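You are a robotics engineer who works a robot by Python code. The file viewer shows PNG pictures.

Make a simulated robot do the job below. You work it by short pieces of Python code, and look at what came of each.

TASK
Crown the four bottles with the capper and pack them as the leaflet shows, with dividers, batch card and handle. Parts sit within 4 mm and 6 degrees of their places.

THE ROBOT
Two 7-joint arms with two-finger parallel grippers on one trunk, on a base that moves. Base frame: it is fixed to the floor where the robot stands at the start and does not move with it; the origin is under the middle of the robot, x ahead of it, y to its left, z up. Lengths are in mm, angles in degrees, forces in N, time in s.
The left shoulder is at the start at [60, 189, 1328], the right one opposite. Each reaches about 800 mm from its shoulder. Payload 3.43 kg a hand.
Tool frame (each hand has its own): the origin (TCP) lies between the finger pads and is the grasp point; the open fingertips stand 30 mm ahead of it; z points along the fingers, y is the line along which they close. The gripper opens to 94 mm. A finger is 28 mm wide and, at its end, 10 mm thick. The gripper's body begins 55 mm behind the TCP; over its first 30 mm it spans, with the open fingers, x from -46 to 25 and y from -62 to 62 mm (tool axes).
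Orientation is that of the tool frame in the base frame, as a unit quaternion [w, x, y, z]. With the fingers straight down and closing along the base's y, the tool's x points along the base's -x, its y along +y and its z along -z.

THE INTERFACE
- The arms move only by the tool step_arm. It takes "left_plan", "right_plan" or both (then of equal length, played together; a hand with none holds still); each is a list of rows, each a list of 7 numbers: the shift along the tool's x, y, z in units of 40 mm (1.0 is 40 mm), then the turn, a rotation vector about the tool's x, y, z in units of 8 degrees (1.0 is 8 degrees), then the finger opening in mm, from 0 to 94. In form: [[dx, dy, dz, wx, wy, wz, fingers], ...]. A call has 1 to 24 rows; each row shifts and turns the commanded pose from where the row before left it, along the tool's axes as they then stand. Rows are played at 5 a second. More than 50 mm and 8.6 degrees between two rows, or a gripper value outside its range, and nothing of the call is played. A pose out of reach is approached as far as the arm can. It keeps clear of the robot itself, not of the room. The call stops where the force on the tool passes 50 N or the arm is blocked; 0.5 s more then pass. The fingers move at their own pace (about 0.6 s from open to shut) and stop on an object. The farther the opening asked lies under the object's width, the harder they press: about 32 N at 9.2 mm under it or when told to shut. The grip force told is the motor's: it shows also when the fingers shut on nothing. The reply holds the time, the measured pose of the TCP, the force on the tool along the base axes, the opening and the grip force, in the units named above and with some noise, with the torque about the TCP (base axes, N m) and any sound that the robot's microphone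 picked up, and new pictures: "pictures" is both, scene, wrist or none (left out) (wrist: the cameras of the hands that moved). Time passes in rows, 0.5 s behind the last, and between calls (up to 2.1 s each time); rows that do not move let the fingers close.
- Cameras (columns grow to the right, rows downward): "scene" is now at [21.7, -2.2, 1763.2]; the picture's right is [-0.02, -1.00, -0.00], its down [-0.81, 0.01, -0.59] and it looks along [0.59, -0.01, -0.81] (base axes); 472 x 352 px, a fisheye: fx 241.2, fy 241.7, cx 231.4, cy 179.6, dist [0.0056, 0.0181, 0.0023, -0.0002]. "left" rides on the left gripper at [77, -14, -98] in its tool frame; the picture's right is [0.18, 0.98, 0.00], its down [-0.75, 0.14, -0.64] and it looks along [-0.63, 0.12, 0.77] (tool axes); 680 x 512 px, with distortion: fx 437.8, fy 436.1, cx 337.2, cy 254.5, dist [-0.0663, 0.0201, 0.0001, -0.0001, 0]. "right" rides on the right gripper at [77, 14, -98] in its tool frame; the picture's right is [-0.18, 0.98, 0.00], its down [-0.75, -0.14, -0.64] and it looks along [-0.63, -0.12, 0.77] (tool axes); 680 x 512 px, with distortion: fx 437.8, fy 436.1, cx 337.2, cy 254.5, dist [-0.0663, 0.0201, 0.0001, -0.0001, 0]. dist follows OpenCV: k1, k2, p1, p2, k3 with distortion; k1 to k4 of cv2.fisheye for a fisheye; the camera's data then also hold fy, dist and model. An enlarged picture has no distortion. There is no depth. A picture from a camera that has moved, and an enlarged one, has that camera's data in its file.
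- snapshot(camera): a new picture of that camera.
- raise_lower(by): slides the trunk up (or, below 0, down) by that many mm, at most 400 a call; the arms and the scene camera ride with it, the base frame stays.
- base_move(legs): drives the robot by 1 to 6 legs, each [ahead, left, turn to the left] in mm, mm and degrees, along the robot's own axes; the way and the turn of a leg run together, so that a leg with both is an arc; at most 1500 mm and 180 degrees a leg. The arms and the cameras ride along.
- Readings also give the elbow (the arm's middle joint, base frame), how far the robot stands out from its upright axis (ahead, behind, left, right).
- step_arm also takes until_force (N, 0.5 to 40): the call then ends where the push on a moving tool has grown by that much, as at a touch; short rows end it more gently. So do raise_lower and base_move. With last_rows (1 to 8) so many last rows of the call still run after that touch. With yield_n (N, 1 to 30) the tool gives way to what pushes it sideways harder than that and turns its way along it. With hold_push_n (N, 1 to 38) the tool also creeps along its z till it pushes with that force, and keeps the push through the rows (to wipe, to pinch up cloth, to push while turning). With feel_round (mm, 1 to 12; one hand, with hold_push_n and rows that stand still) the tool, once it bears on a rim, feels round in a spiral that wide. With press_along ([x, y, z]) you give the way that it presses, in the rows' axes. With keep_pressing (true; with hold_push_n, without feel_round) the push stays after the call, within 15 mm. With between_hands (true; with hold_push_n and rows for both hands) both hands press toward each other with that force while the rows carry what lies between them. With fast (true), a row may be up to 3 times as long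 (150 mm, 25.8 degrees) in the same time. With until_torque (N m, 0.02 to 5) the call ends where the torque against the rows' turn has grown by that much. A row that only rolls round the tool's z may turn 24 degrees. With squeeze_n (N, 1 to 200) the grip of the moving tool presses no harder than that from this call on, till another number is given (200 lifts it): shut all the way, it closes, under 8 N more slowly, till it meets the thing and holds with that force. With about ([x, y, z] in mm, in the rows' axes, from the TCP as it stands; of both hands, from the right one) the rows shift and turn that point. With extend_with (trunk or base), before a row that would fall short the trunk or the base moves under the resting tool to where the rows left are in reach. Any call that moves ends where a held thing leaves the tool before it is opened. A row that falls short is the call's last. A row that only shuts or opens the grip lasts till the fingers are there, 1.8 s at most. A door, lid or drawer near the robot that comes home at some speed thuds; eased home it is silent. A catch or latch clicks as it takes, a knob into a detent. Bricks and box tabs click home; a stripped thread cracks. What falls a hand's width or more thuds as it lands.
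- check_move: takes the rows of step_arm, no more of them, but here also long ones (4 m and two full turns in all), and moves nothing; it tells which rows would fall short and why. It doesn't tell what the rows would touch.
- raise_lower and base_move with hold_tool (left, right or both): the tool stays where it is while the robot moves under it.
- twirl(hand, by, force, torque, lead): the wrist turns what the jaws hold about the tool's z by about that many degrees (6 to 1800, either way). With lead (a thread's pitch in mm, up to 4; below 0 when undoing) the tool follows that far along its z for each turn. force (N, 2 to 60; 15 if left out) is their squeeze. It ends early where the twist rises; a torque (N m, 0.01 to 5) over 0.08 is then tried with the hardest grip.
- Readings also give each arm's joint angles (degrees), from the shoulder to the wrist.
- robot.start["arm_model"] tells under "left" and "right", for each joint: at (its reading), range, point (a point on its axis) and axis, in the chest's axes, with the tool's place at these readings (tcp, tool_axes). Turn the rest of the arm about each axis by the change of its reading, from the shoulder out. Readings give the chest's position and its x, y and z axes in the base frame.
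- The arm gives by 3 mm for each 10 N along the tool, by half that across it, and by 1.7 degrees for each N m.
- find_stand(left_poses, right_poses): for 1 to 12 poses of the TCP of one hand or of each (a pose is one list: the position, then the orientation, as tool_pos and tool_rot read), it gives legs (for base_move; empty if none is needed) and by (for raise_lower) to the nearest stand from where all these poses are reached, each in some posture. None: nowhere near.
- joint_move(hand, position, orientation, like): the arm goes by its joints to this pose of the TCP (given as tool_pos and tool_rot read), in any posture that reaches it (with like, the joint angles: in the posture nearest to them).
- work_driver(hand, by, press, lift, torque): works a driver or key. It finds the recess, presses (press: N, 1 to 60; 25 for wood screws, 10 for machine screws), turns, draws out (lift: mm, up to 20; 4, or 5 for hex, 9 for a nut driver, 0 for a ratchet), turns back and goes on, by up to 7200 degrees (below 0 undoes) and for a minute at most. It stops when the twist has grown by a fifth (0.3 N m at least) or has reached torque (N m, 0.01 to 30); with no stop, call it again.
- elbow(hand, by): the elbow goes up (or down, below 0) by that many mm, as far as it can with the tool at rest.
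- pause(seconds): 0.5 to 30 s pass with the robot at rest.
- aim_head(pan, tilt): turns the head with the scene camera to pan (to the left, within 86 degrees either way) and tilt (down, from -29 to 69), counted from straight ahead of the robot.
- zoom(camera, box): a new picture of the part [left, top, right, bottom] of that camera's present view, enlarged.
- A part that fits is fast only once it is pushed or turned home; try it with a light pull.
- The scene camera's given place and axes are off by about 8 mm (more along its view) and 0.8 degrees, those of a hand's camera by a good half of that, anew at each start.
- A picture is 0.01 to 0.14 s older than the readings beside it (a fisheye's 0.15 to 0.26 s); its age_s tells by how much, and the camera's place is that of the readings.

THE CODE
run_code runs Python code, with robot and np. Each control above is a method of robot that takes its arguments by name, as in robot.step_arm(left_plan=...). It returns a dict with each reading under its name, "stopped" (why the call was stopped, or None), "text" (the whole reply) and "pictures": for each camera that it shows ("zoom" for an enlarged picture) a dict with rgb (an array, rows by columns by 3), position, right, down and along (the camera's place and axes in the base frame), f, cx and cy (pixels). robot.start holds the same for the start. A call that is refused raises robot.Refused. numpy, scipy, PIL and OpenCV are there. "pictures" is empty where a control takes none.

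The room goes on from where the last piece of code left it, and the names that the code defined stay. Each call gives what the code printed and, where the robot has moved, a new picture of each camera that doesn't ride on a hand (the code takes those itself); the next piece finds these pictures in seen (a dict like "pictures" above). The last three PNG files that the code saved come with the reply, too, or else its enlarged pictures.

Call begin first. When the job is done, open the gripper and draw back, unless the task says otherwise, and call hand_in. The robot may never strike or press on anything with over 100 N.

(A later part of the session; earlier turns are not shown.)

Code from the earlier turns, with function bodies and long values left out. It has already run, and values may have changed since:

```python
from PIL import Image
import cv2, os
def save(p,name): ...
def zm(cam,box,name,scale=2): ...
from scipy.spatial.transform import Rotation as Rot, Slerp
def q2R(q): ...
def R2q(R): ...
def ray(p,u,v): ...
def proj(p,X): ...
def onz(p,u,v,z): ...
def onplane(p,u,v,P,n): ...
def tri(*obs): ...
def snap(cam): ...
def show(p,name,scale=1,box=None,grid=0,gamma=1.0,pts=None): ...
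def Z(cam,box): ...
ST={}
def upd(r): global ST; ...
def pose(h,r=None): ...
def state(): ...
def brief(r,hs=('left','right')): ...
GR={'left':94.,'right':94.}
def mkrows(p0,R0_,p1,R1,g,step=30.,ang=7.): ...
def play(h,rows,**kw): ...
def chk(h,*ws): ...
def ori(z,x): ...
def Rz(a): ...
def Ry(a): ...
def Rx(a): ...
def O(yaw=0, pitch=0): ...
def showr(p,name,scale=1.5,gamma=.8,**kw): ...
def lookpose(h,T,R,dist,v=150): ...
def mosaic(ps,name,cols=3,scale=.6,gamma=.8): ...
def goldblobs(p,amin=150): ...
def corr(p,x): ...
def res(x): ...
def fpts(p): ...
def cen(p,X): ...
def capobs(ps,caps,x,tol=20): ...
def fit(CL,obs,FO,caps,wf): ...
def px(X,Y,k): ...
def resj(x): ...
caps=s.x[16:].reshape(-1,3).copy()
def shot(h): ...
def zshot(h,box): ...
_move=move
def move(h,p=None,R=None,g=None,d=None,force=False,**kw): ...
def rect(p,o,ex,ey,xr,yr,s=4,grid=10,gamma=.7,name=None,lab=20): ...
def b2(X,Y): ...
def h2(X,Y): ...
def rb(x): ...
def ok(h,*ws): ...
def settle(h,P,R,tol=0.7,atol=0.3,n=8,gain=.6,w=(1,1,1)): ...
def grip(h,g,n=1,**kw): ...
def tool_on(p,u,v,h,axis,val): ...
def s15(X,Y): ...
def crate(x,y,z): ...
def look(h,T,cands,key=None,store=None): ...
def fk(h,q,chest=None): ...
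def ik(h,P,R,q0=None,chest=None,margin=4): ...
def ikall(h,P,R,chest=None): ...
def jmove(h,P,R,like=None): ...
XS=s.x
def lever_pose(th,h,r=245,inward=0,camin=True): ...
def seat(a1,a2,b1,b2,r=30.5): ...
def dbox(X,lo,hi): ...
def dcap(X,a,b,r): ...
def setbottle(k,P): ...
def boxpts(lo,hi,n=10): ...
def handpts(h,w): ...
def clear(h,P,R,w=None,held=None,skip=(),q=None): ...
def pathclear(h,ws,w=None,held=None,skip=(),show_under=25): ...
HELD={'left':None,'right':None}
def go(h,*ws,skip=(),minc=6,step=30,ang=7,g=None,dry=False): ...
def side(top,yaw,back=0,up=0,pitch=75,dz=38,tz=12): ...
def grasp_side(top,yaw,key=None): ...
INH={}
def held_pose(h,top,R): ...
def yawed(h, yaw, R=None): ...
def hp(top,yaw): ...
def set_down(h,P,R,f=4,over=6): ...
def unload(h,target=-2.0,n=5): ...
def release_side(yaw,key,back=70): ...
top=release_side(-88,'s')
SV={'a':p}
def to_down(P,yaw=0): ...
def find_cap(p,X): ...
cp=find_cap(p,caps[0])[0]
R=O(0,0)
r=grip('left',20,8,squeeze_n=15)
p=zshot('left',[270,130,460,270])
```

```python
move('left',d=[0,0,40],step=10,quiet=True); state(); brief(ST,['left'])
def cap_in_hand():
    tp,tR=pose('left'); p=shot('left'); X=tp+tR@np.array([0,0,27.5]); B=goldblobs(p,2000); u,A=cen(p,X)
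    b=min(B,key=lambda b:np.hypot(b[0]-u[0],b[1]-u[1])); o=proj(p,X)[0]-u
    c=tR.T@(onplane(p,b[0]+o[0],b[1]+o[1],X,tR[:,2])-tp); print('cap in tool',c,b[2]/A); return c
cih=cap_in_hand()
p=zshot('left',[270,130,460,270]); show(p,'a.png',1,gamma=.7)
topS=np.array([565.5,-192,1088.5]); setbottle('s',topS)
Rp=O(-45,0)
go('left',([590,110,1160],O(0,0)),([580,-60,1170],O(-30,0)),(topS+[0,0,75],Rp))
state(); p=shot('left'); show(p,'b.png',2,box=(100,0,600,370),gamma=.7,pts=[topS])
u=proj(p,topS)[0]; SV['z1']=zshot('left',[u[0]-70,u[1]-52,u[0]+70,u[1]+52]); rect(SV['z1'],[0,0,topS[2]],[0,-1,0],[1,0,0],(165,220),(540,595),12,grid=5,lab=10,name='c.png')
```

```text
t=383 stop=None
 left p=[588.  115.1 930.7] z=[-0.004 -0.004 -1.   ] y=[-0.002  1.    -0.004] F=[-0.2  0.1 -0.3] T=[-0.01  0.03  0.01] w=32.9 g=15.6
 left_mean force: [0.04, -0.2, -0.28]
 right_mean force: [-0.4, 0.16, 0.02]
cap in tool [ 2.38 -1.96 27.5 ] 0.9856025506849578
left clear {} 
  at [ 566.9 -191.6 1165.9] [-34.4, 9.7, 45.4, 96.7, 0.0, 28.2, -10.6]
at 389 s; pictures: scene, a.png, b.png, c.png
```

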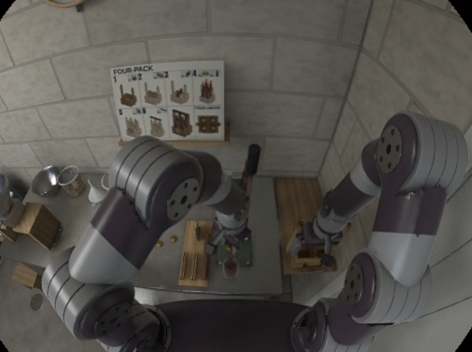

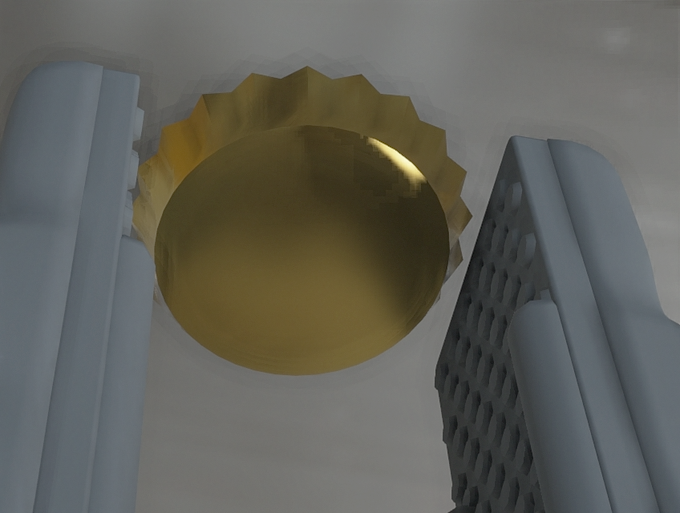

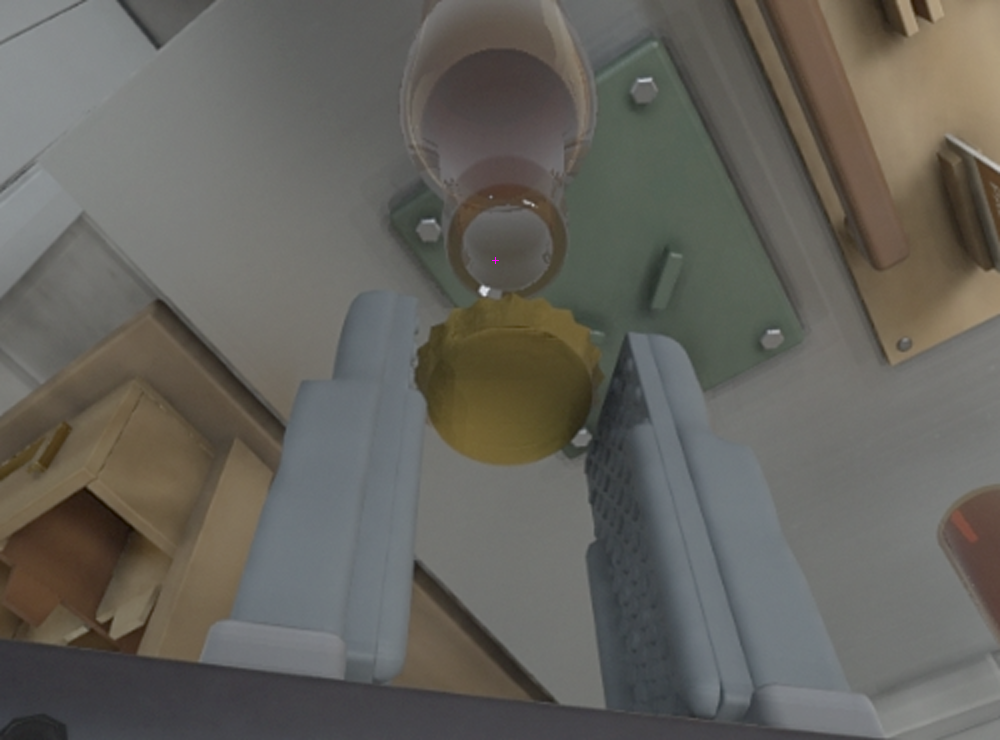

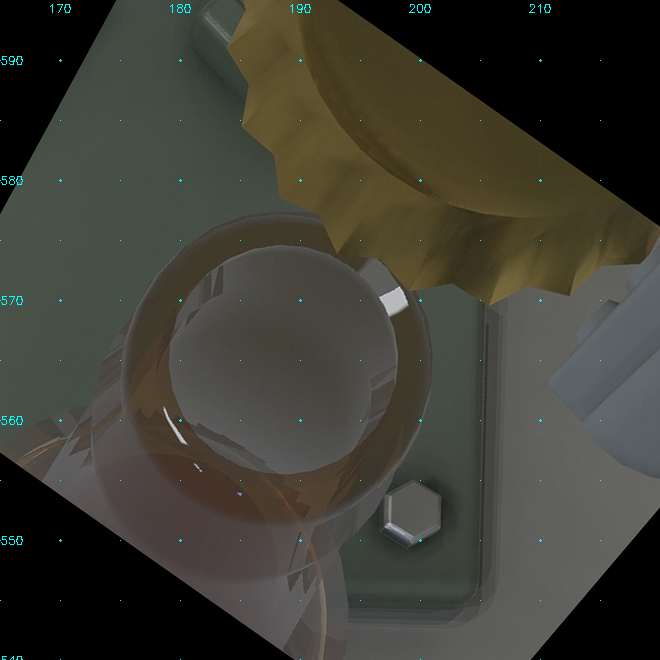

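```python
tp,tR=pose('left'); p=zshot('left',[280,130,440,250])
rect(p,tp+tR[:,2]*24.3,tR[:,1],tR[:,0],(-25,25),(-22,25),14,grid=5,lab=10,name='a.png')
topS=np.array([565.1,-188.6,1088.5])
for y,pt,dd,v in [(70,40,260,190),(80,40,260,190),(80,35,260,220),(90,35,260,220)]:
    R=O(y,pt); P=lookpose('right',topS,R,dd,v); print(y,pt,P); go('right',(P,R),dry=True)
```

```text
70 40 [ 512.37 -299.92 1147.27]
right clear {} 
80 40 [ 532.5  -307.38 1147.27]
right clear {} 
80 35 [ 529.74 -307.58 1141.58]
right clear {} 
90 35 [ 550.93 -311.91 1141.58]
right clear {}
at 389 s; pictures: scene, a.png
```

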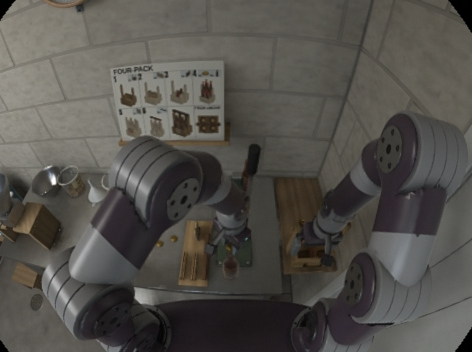

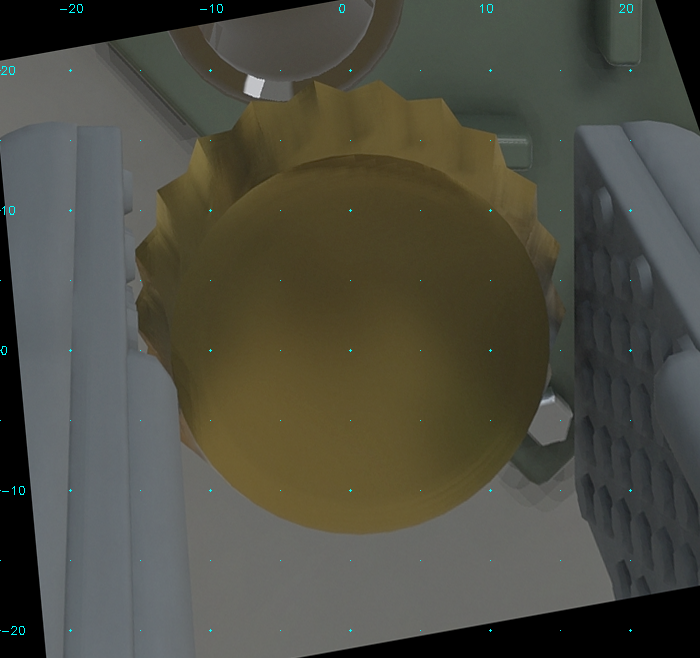

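```python
Rw=O(90,35); Pw=lookpose('right',topS,Rw,280,200); go('right',(Pw,Rw)); 
cih=np.array([0.3,0.8,31.])
Pc=topS+[0,0,4]-Rp@cih
move('left',Pc,Rp,step=10,quiet=True); settle('left',Pc,Rp,tol=.6,n=8,w=(1,1,.3)); state()
def watch(h,T,half=25,name='a.png',s=14):
    p=shot(h); u=proj(p,T)[0]; d=np.linalg.norm(T-p['position']); k=half*1.15*437/d
    z=zshot(h,[u[0]-k*1.33,u[1]-k,u[0]+k*1.33,u[1]+k]); f=T-z['position']; f[2]=0; f/=np.linalg.norm(f)
    return rect(z,T,[f[1],-f[0],0],[0,0,1],(-half,half),(-half,half),s,grid=5,lab=10,name=name)
a=watch('right',topS,name=None); 
sv=corr(snap('scene'),XS); u=proj(sv,topS)[0]; z=Z('scene',[u[0]-15,u[1]-15,u[0]+15,u[1]+15]); b=cv2.resize((255*(z['rgb']/255.)**.7).astype(np.uint8),(700,700),interpolation=cv2.INTER_CUBIC)
Image.fromarray(np.hstack([a,b])).save('a.png')
```

```text
right clear {} 
  at [ 552.1 -327.  1158.8] [13.5, -2.1, 64.4, 99.2, 55.1, 42.6, -153.2]
settled left 7 err [-0.95 -0.82 -0.1 ] [0.15 0.06 0.23]
at 400 s; pictures: scene, a.png
```

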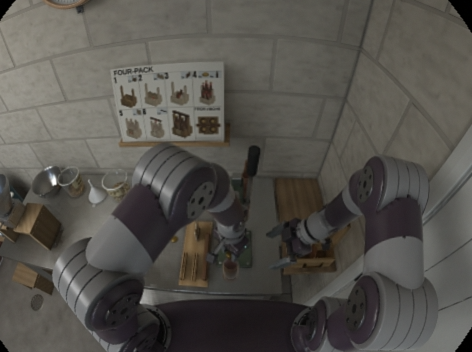

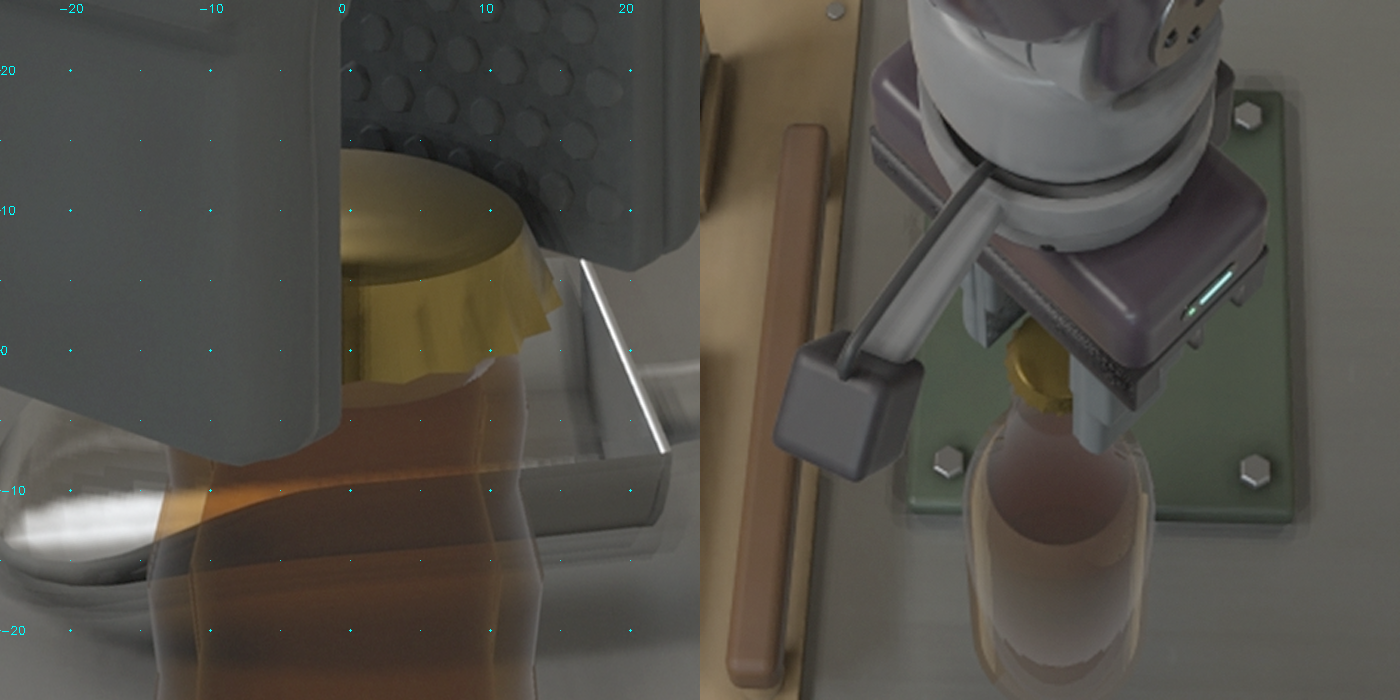

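```python
r=move('left',Pc+[0.3,0.3,-14],Rp,step=1.5,until_force=3); state(); print(pose('left')[0]-Pc,ST['left_mean force'])
a=watch('right',topS,name=None); p=zshot('left',[250,60,470,270]); 
Image.fromarray(np.hstack([a,cv2.resize((255*(p['rgb']/255.)**.7).astype(np.uint8),(928,700))])).save('a.png')
```

```text
t=402 stop=stopped in row 9 (left hand): the force on the tool changed by as much as was asked; the commanded pose now lies on the row's line, as far along as the tool got
 left p=[ 564.8 -189.6 1113.8] z=[-0.004 -0.005 -1.   ] y=[ 0.709  0.705 -0.006] F=[0.  0.8 0.7] T=[ 0.01 -0.02 -0.02] w=32.6 g=14.4
 left joints allow a turn about the tool's z of: [160.0, -180.0]
 stopped in row 9 (left hand): the force on the tool changed by as much as was asked; the commanded pose now lies on the row's line, as far along as the tool got
[-0.05 -0.32 -9.6 ] [-0.07, -0.35, -0.13]
at 402 s; pictures: scene, a.png
```

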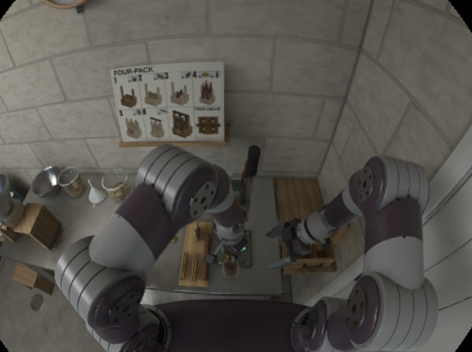

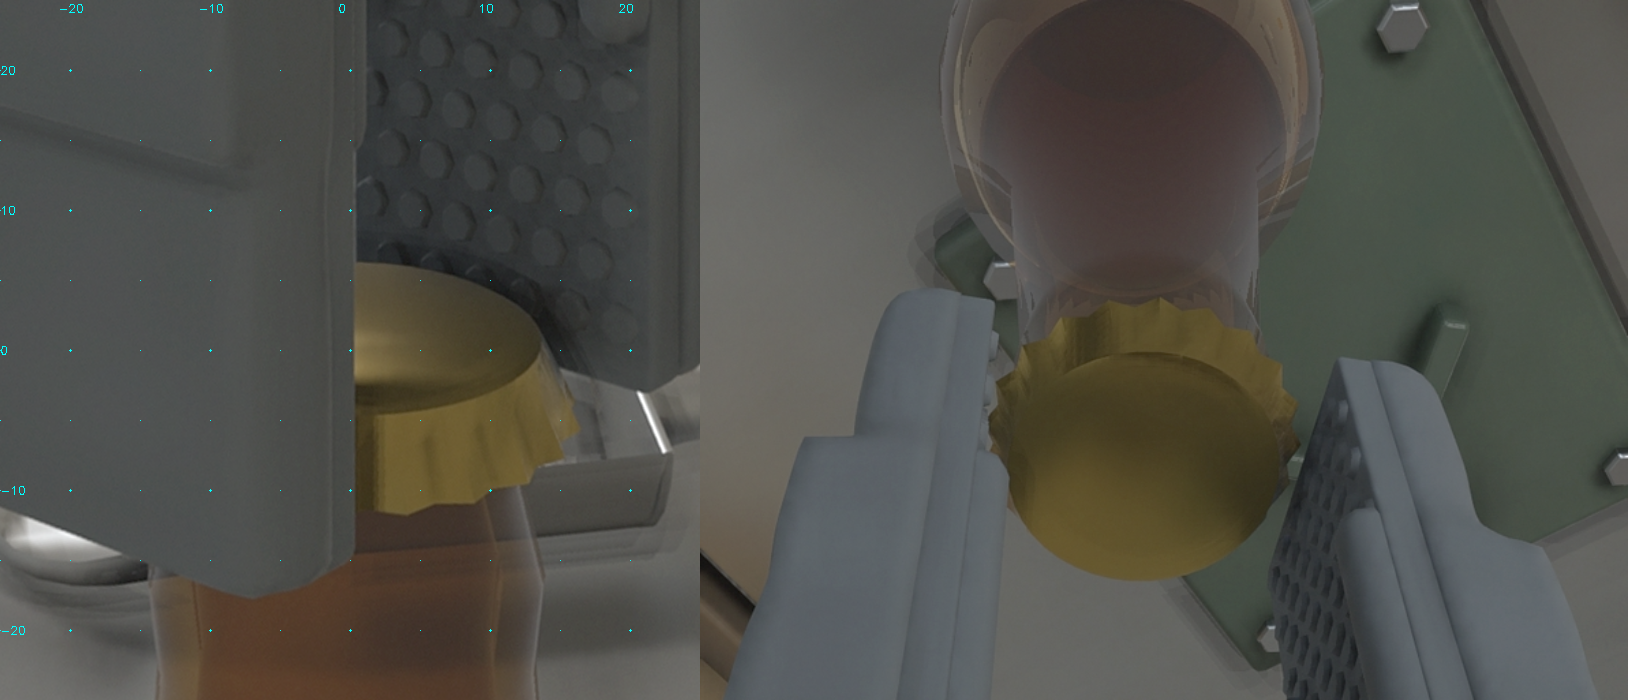

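```python
grip('left',44,4); grip('left',60,2,squeeze_n=200)
move('left',d=[0,0,60],step=15,quiet=True); state()
a=watch('right',topS,name='a.png')
go('left',([590,-40,1190],O(-20,0)),([620,110,1170],O(15,5)))
def to_side():
    P=np.array([700,100,1200.]);R=O(10,65); q,e=ik('left',P,R,[15,20,30,110,0,-50,0]); jmove('left',P,R,q)
to_side()
go('left',([620,0,1130],O(-60,75)),side(topS,-88,80),g=70)
state(); p=shot('left'); show(p,'b.png',2,box=(100,0,600,370),gamma=.7,pts=[topS,topS-[0,0,38],topS-[0,0,82]])
```

```text
left clear {} 
  at [ 619.3  109.5 1170.2] [19.0, 9.3, 45.2, 98.7, 0.5, 21.7, -3.9]
left None [ 700.6  100.5 1199.7] [17.0, 19.4, 53.1, 110.3, -6.5, -67.7, -0.4]
left clear {} 
  at [ 562.2  -98.8 1056.4] [21.1, 59.1, 50.0, 76.8, -107.4, -73.0, -6.0]
at 417 s; pictures: scene, a.png, b.png
```

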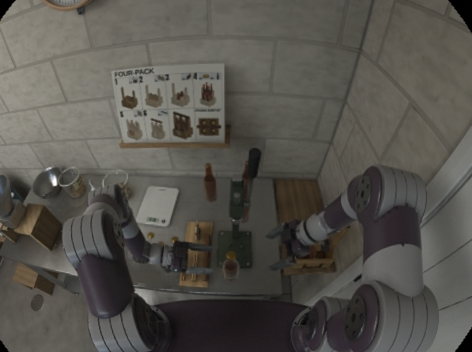

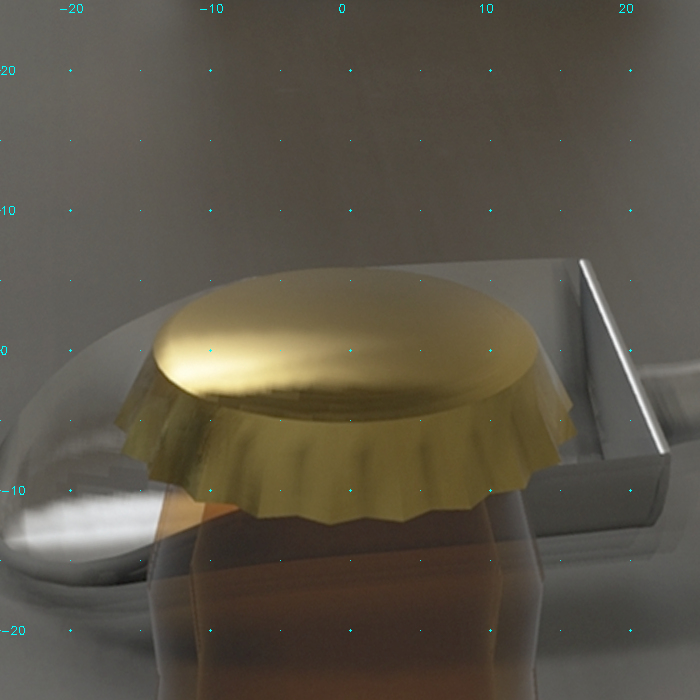

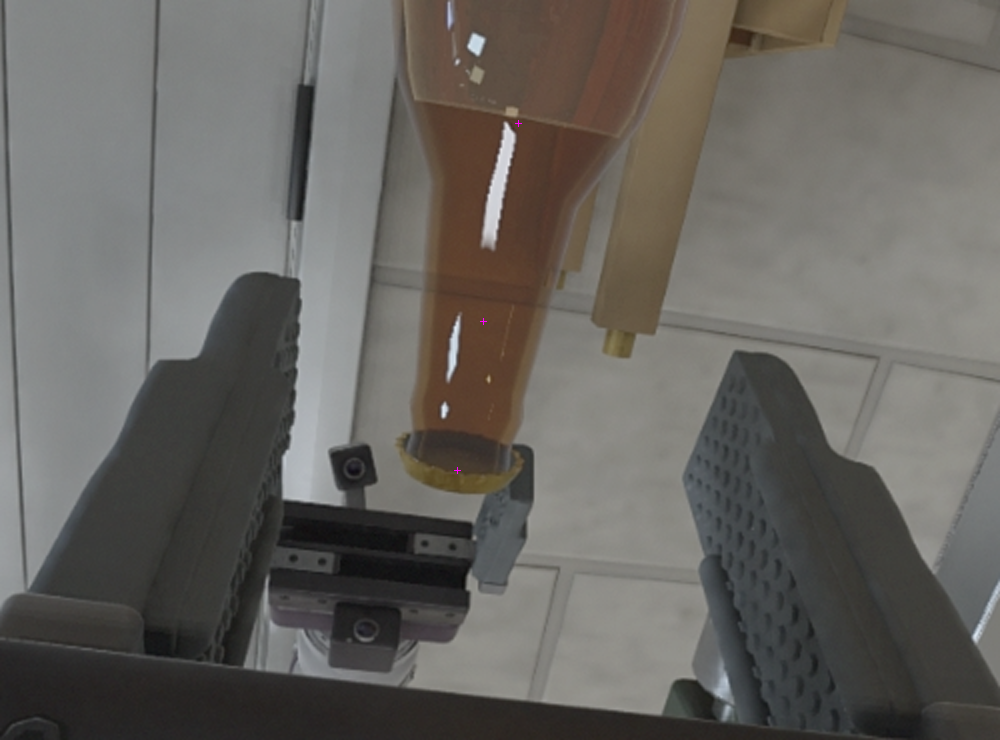

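```python
SEAT=np.array([672.8,-207.0,871.5+229.5])
grasp_side(topS,-88,'s')
move('left',d=[0,0,19],step=5,quiet=True)
go('left',hp([600,-203,1107.5],-88),hp(SEAT+[-6,0,4],-88),step=8,skip=('plate','table'),minc=0)
state(); brief(ST,['left'])
Rw2=O(70,30); Pw2=lookpose('right',[672,-207,1010],Rw2,380,150); print(Pw2); go('right',(Pw2,Rw2))
state(); p=shot('right'); show(p,'a.png',2,box=(100,0,600,370),gamma=.7)
sv=corr(snap('scene'),XS); u=proj(sv,[672,-207,960])[0]; z=Z('scene',[u[0]-28,u[1]-28,u[0]+28,u[1]+28]); show(z,'b.png',2,gamma=.7)
```

```text
left clear {} 
  at [ 563.8 -176.3 1054.7] [5.2, 58.6, 52.4, 77.5, -90.4, -75.0, -9.0]
settled left 2 err [0.4  0.62 0.49] [ 0.17 -0.02 -0.04]
t=421 stop=None
 left p=[ 565.1 -176.8 1053.6] z=[ 0.031 -0.964 -0.266] y=[ 0.999  0.033 -0.002] F=[-1.2 -0.3 -0.8] T=[-0.01 -0.04  0.01] w=31.6 g=32.4
 left_mean force: [-0.07, -0.07, 0.06]
 right_mean force: [-0.02, -0.02, -0.14]
 left joints allow a turn about the tool's z of: [180.0, -190.0]
top in tool [-36.78  -0.44   2.1 ]
left clear {'bell': 18} 
  at [ 667.6 -195.3 1070.4] [0.9, 63.7, 39.9, 66.9, -91.3, -74.9, 9.8]
t=427 stop=None
 left p=[ 667.3 -195.3 1070.5] z=[ 0.033 -0.965 -0.262] y=[0.999 0.034 0.001] F=[ 0.2  0.  -5.5] T=[0.04 0.03 0.02] w=31.6 g=32.1
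 left_mean force: [-0.29, -0.18, -5.45]
 right_mean force: [0.02, -0.13, 0.0]
[ 587.42 -387.15 1175.41]
right clear {} 
  at [ 587.9 -388.5 1176.3] [21.8, -5.8, 67.8, 94.0, 53.8, 38.4, -139.5]
at 428 s; pictures: scene, a.png, b.png
```

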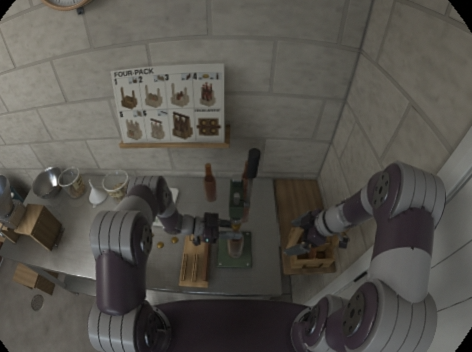

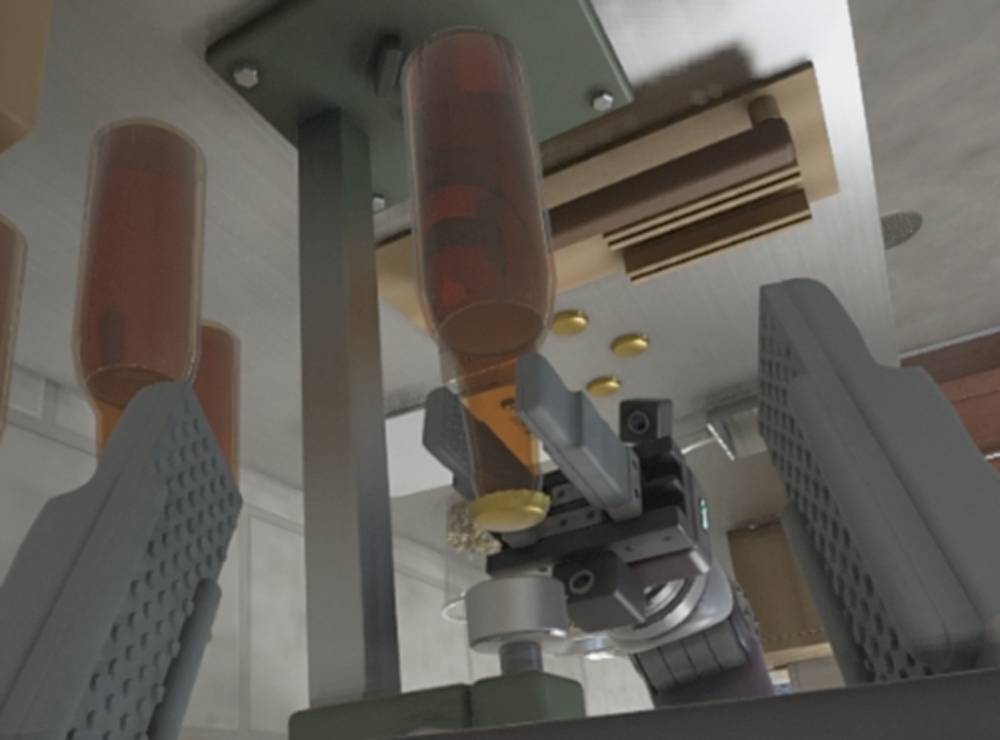

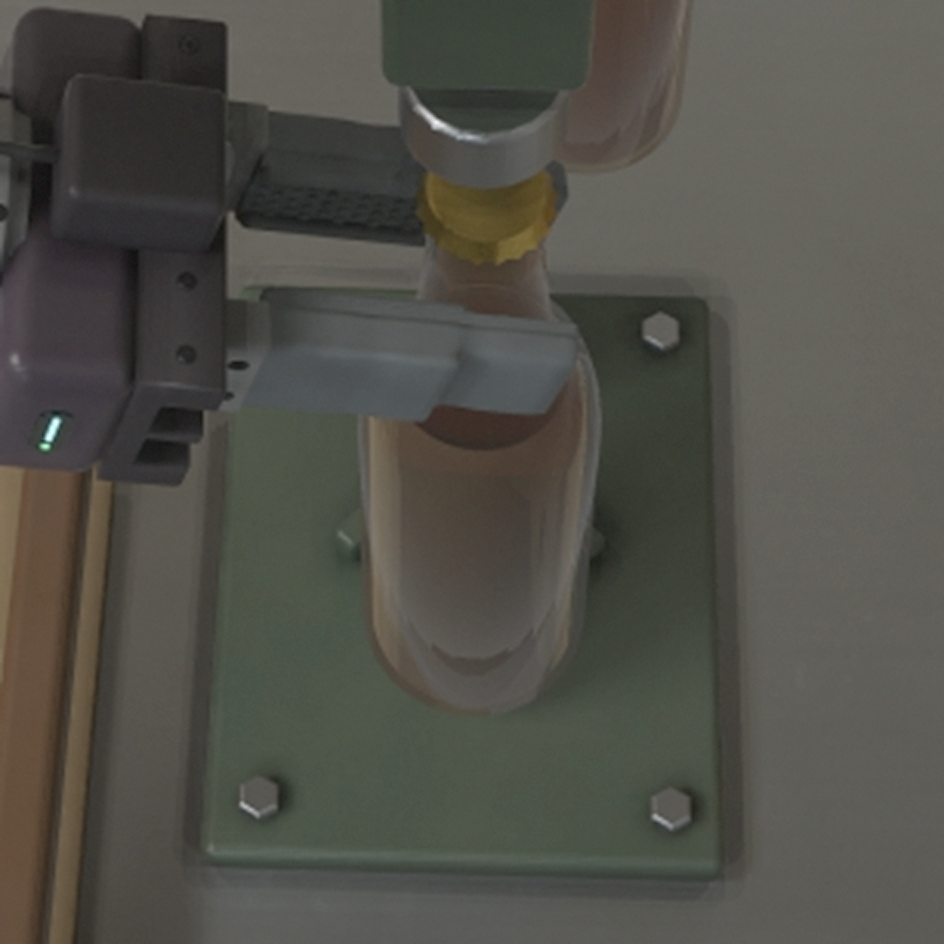

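```python
P,R=hp(SEAT+[0.5,1.3,3],-88)
r=move('left',P,R,step=1.5,until_force=2,quiet=True); state(); print(pose('left')[0]-P,ST['left_mean force'],ST['left_torque'])
def capview(n1='a.png',n2='b.png'):
    p=shot('right'); T=np.array([672.5,-207,1010.]); a=proj(p,[672.5,-207,860])[0]; b=proj(p,[672.5,-207,1165])[0]
    z=zshot('right',[min(a[0],b[0])-70,max(0,a[1]-25),max(a[0],b[0])+70,b[1]+5]); f=T-z['position']; f[2]=0; f/=np.linalg.norm(f)
    A=rect(z,[T[0],T[1],0],[f[1],-f[0],0],[0,0,1],(-50,50),(850,1170),3,grid=10)
    sv=corr(snap('scene'),XS); u=proj(sv,[672,-207,985])[0]; z=Z('scene',[u[0]-28,u[1]-28,u[0]+28,u[1]+28])
    B=cv2.resize((255*(z['rgb']/255.)**.7).astype(np.uint8),(960,960),interpolation=cv2.INTER_CUBIC)
    Image.fromarray(np.hstack([A,B[:,180:780]])).save(n1)
capview()
```

```text
t=430 stop=stopped in row 5 (left hand): the force on the tool changed by as much as was asked; the commanded pose now lies on the row's line, as far along as the tool got
 left p=[ 671.8 -193.4 1071. ] z=[ 0.032 -0.963 -0.269] y=[ 0.999  0.034 -0.002] F=[-0.4  0.  -5. ] T=[-0.03  0.06 -0.01] w=31.6 g=32.5
 left joints allow a turn about the tool's z of: [200.0, -160.0]
 stopped in row 5 (left hand): the force on the tool changed by as much as was asked; the commanded pose now lies on the row's line, as far along as the tool got
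[-1.47  0.5   2.  ] [-0.07, -0.03, -4.92] [-0.06, 0.09, -0.01]
at 430 s; pictures: scene, a.png
```

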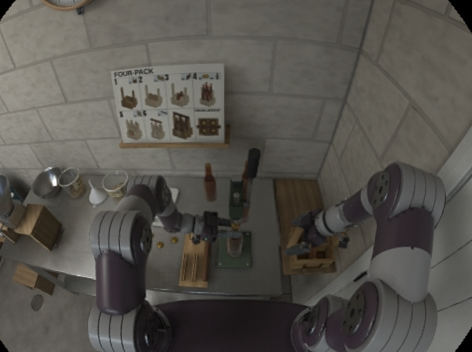

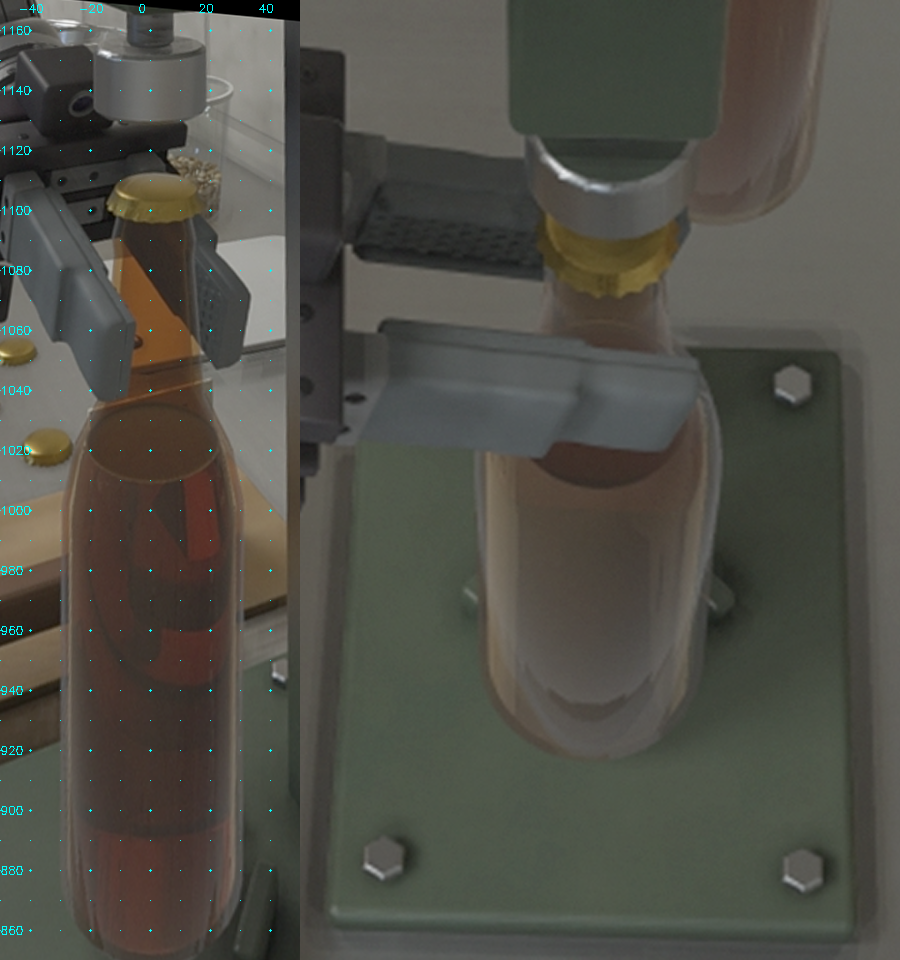

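```python
P,R=hp(SEAT+[-1.5,1.0,0],-88); set_down('left',P,R,over=4); unload('left',target=-2.5)
top=release_side(-88,'s',back=80); print(top); state()
capview()
a=watch('left',np.array([672.5,-207,1115.]),half=35,s=10,name='b.png')
```

```text
t=432 stop=stopped in row 3 (left hand): the force on the tool changed by as much as was asked; the commanded pose now lies on the row's line, as far along as the tool got
 left p=[ 671.5 -193.1 1070.9] z=[ 0.031 -0.962 -0.271] y=[ 0.999  0.034 -0.004] F=[-0.1 -0.3 -5.1] T=[-0.03  0.06  0.  ] w=31.6 g=31.7
 left joints allow a turn about the tool's z of: [200.0, -160.0]
 stopped in row 3 (left hand): the force on the tool changed by as much as was asked; the commanded pose now lies on the row's line, as far along as the tool got
set down True [0.23 1.1  4.9 ] [-0.54, -0.46, -5.05]
unloaded [ 671.2 -192.  1070.6] [0.28, -0.27, -2.21]
[ 671.12 -203.98 1105.44]
at 437 s; pictures: scene, a.png, b.png
```

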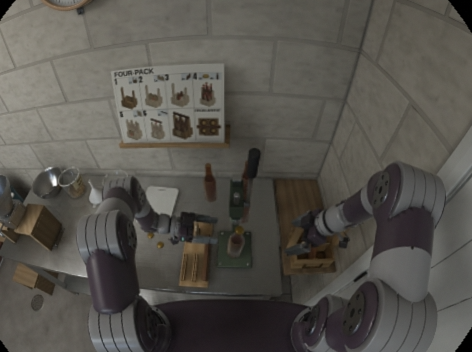

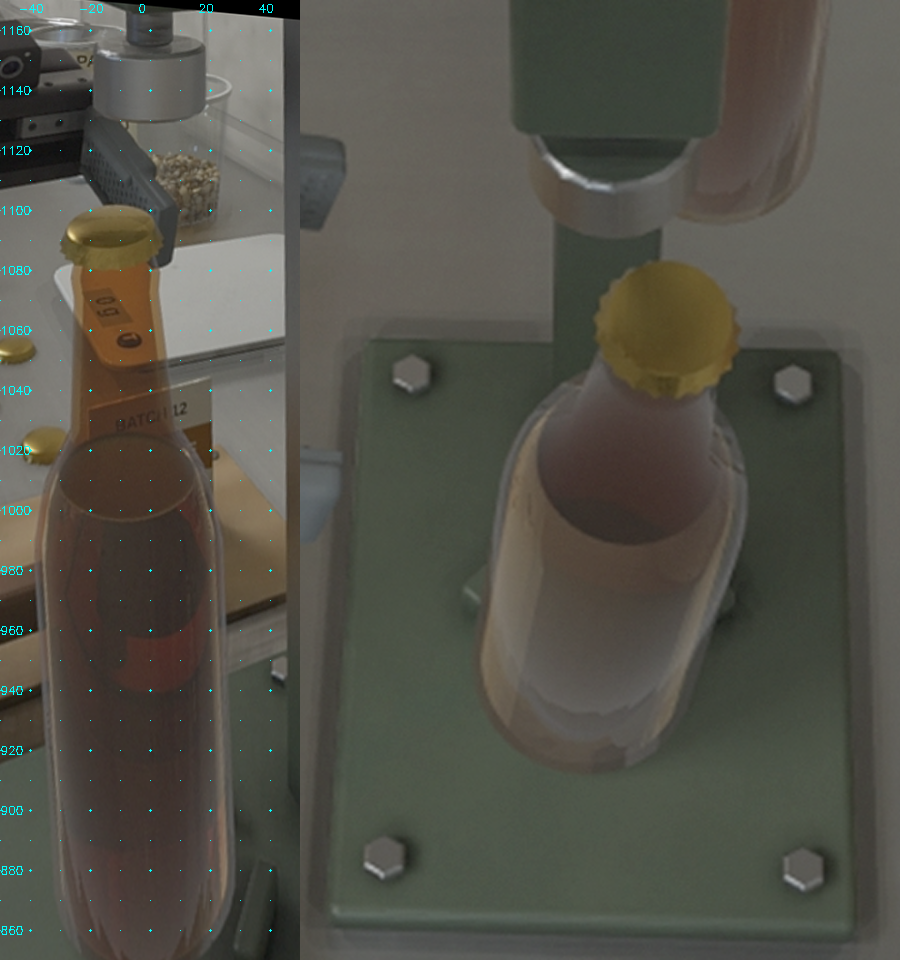

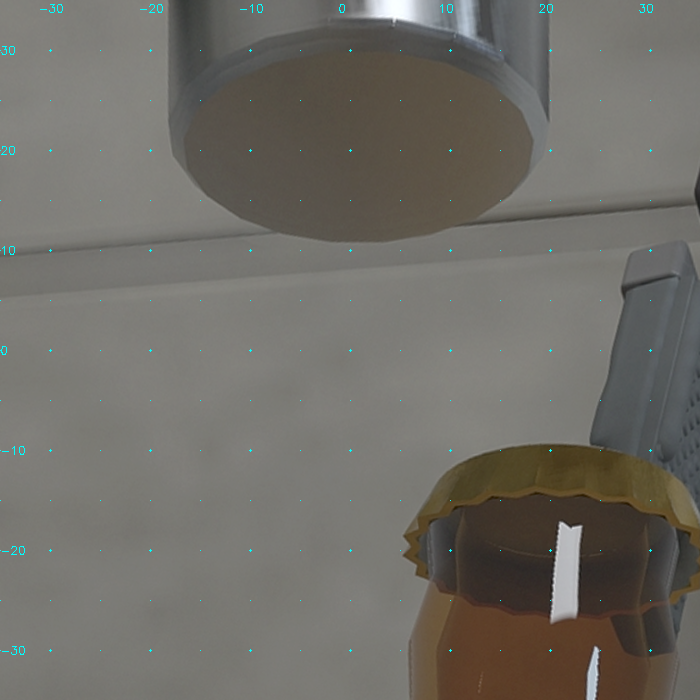

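```python
state()
pl=shot('left'); pr=shot('right')
show(pl,'a.png',2,box=(100,0,600,370),gamma=.7,grid=50); show(pr,'b.png',2,box=(100,0,600,370),gamma=.7,grid=50)
```

```text
at 437 s; pictures: scene, a.png, b.png
```

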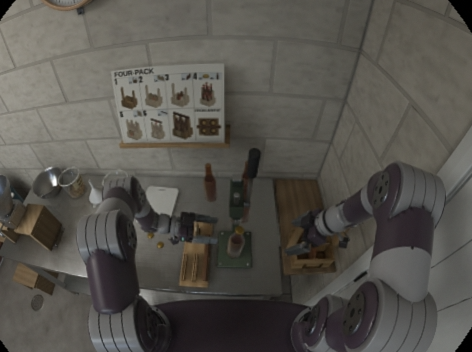

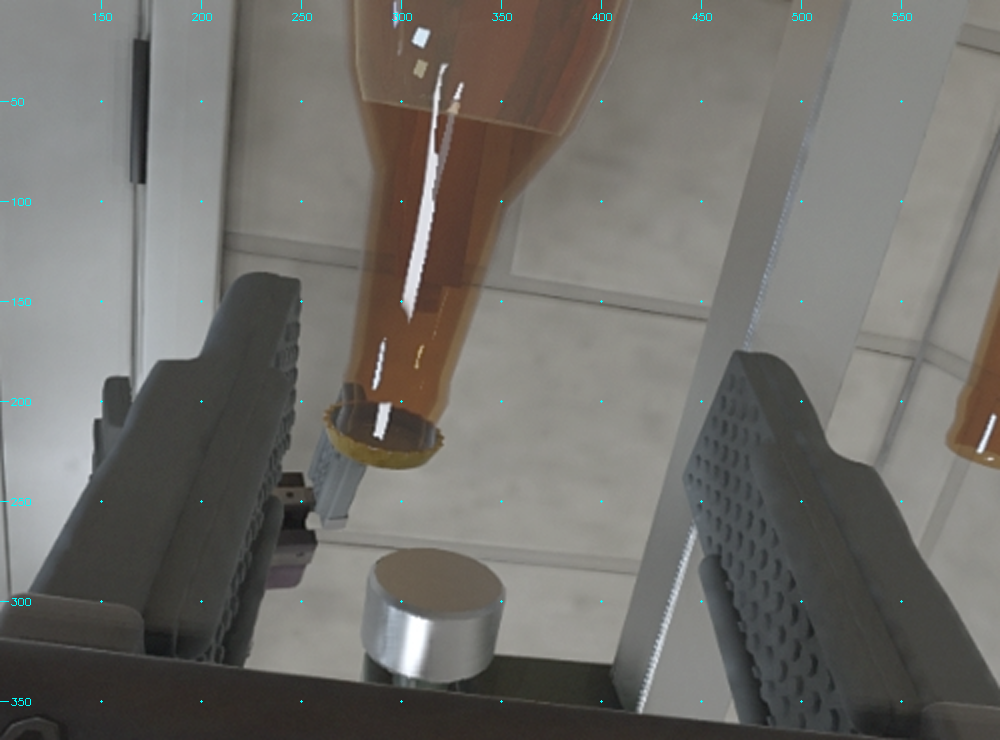

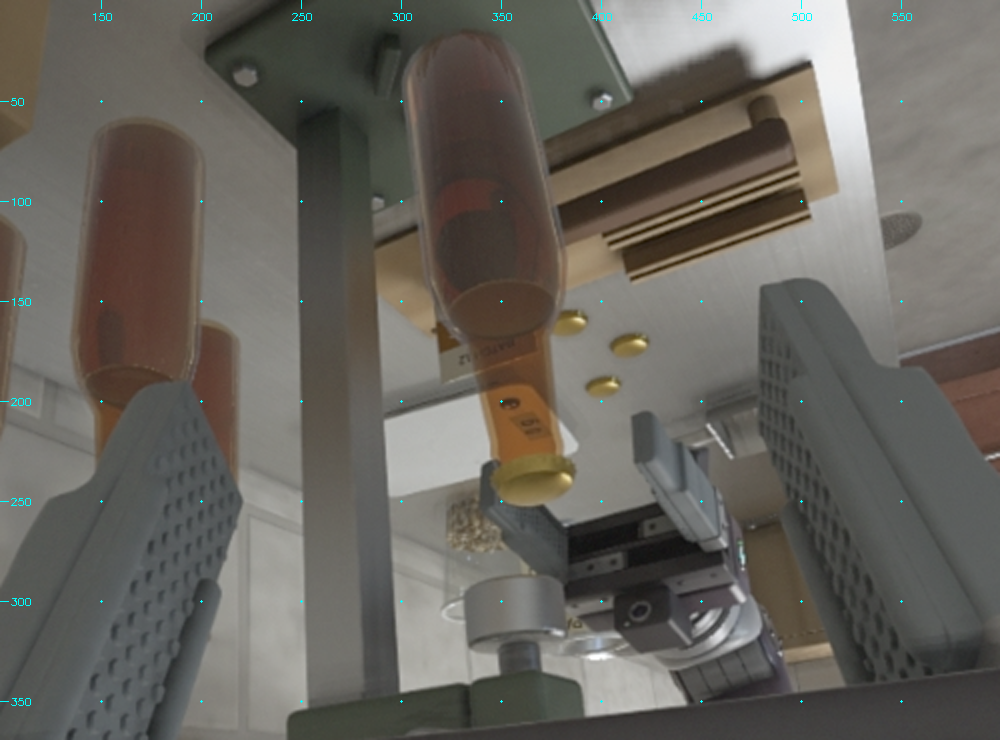

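```python
cr=tri((pl,*b2(384,430)),(pr,*b2(534,474))); lq=tri((pl,*b2(461,116)),(pr,*b2(503,309))); bl=tri((pl,*b2(436,583)),(pr,*b2(514,592)))
print(cr,lq,bl); ax=cr[0]-lq[0]; ax/=np.linalg.norm(ax); print(ax,np.degrees(np.arccos(ax[2])),'base',cr[0]-ax*225)
```

```text
(array([ 652.09, -220.54, 1098.31]), [0.8, 0.8]) (array([ 659.69, -214.7 , 1019.47]), [0.1, 0.1]) (array([ 671.37, -207.32, 1136.13]), [0.2, 0.2])
[-0.1  -0.07  0.99] 6.930468062841959 base [ 673.62 -204.    874.95]
at 437 s; pictures: none, as the robot has not moved
```

```python
top=cr[0]+ax*4; tilt=Rot.from_rotvec(np.cross([0,0,1],ax)/np.linalg.norm(np.cross([0,0,1],ax))*np.arccos(ax[2])).as_matrix()
Rt=tilt@O(-88,75); Pt=top-ax*38-Rt[:,2]*12
setbottle('s',None)
go('left',(Pt+[0,70,0],Rt),(Pt,Rt),step=15); settle('left',Pt,Rt,tol=1,n=3,atol=.6)
grip('left',38,3); r=grip('left',0,4); brief(r,['left'])
tp,tR=pose('left'); INH['left']=(tR.T@(top-tp),tR.T@ax); T,up=INH['left']
HELD['left']=(np.array([T-up*s for s in (8,40,70,110,140,170,198)]),np.array([16,16,18,31,31,31,31.]))
move('left',d=[0,0,7],step=2,quiet=True)
P,R=hp([655,-213,1101+7],-88); move('left',P,R,step=2,ang=1,quiet=True); state(); brief(ST,['left'])
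capview()
```

```text
left clear {'bell': 18, 'column': 21} 
  at [ 654.6 -208.2 1070.1] [-1.8, 58.2, 43.6, 71.2, -86.7, -70.3, 1.5]
settled left 2 err [ 0.5   0.41 -0.65] [-0.23 -0.04  0.14]
t=444 stop=None
 left p=[ 654.3 -205.2 1067.1] z=[ 0.061 -0.945 -0.32 ] y=[0.995 0.031 0.099] F=[-0.1 -0.7  0.1] T=[-0.03 -0.01 -0.04] w=31.9 g=32.0
 left_mean force: [-0.26, -0.46, 0.24]
 right_mean force: [-0.11, -0.03, 0.11]
 left joints allow a turn about the tool's z of: [190.0, -170.0]
t=447 stop=None
 left p=[ 653.9 -199.9 1071.5] z=[ 0.034 -0.965 -0.26 ] y=[0.999 0.033 0.006] F=[-0.5 -0.3 -4.7] T=[ 0.07  0.01 -0.01] w=31.9 g=32.2
 left_mean force: [-0.07, 0.03, -5.22]
 right_mean force: [-0.06, 0.34, -0.14]
at 447 s; pictures: scene, a.png
```

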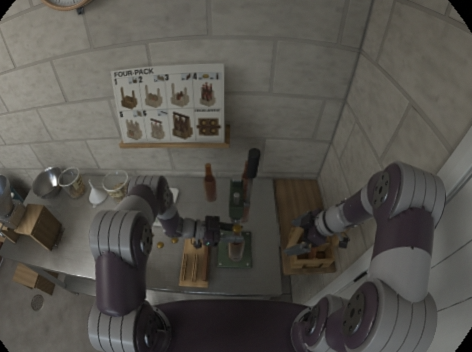

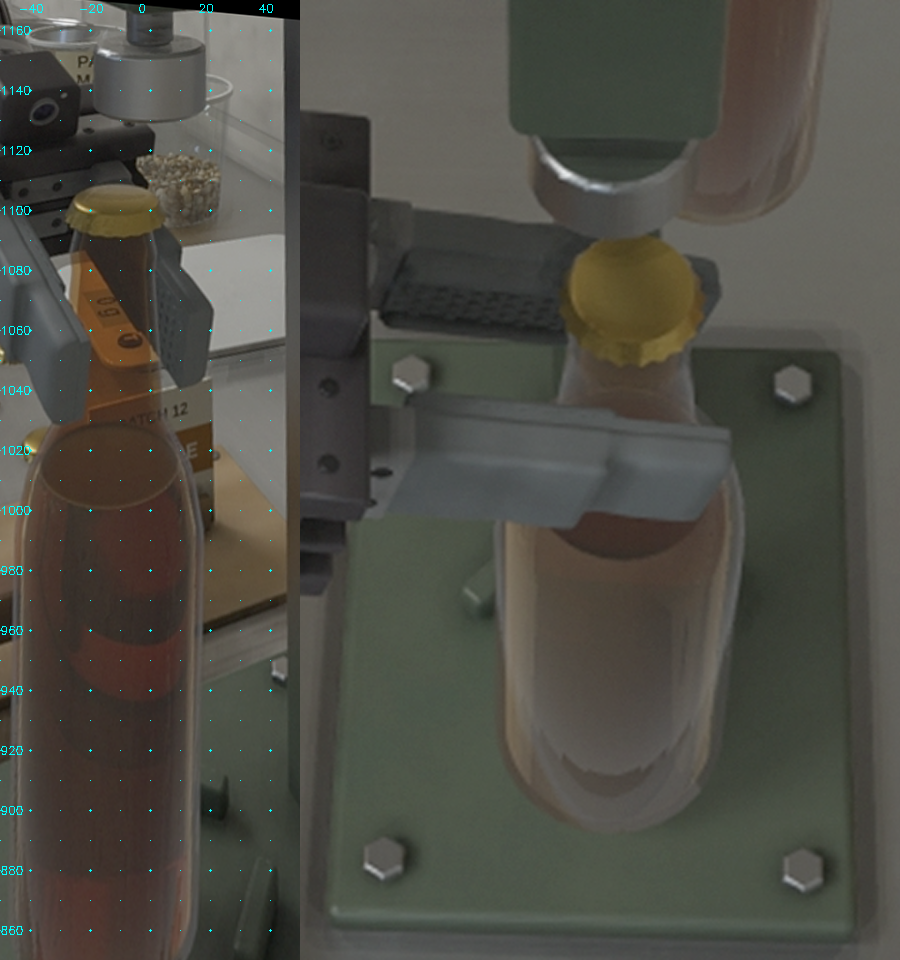

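```python
def touch_down(h,dz=12,f=4):
    p0,R=pose(h); r=_move(h,p0-[0,0,dz],R,step=1.5,until_force=f,quiet=True) ; state()
    print('touch',r['stopped'] is not None,pose(h)[0],ST[h+'_mean force']); return r['stopped'] is not None
import io,contextlib
_b=brief
def brief(r,hs=('left','right')):
    s='t=%.0f stop=%s'%(r['time'],(r['stopped'] or '')[:70])
    for h in hs:
        s+=' | %s p=%s F=%s T=%s w=%.1f g=%.1f'%(h,np.array(r[h+'_tool_pos']),np.array(r.get(h+'_mean force',r[h+'_force'])),np.array(r[h+'_torque']),r[h+'_gripper_width'],r[h+'_grasp_force'])
    for k in r:
        if k not in robot.start and 'mean force' not in k and 'joints allow' not in k and not k.startswith('stopped'): s+='\n %s: %s'%(k,r[k])
    print(s)
touch_down('left'); 
grip('left',37,4); grip('left',50,3); state()
pl=shot('left'); pr=shot('right'); capview()
show(pl,'b.png',2,box=(100,0,600,370),gamma=.7,grid=50)
```

```text
t=449 stop=stopped in row 6 (left hand): the force on the tool changed by as much | left p=[ 654.  -199.1 1067. ] F=[ 0.6 -0.1 -3.8] T=[ 0.07 -0.05  0.01] w=31.9 g=32.4
touch True [ 653.9 -199.3 1067.1] [-0.15, -0.17, -5.16]
at 452 s; pictures: scene, a.png, b.png
```

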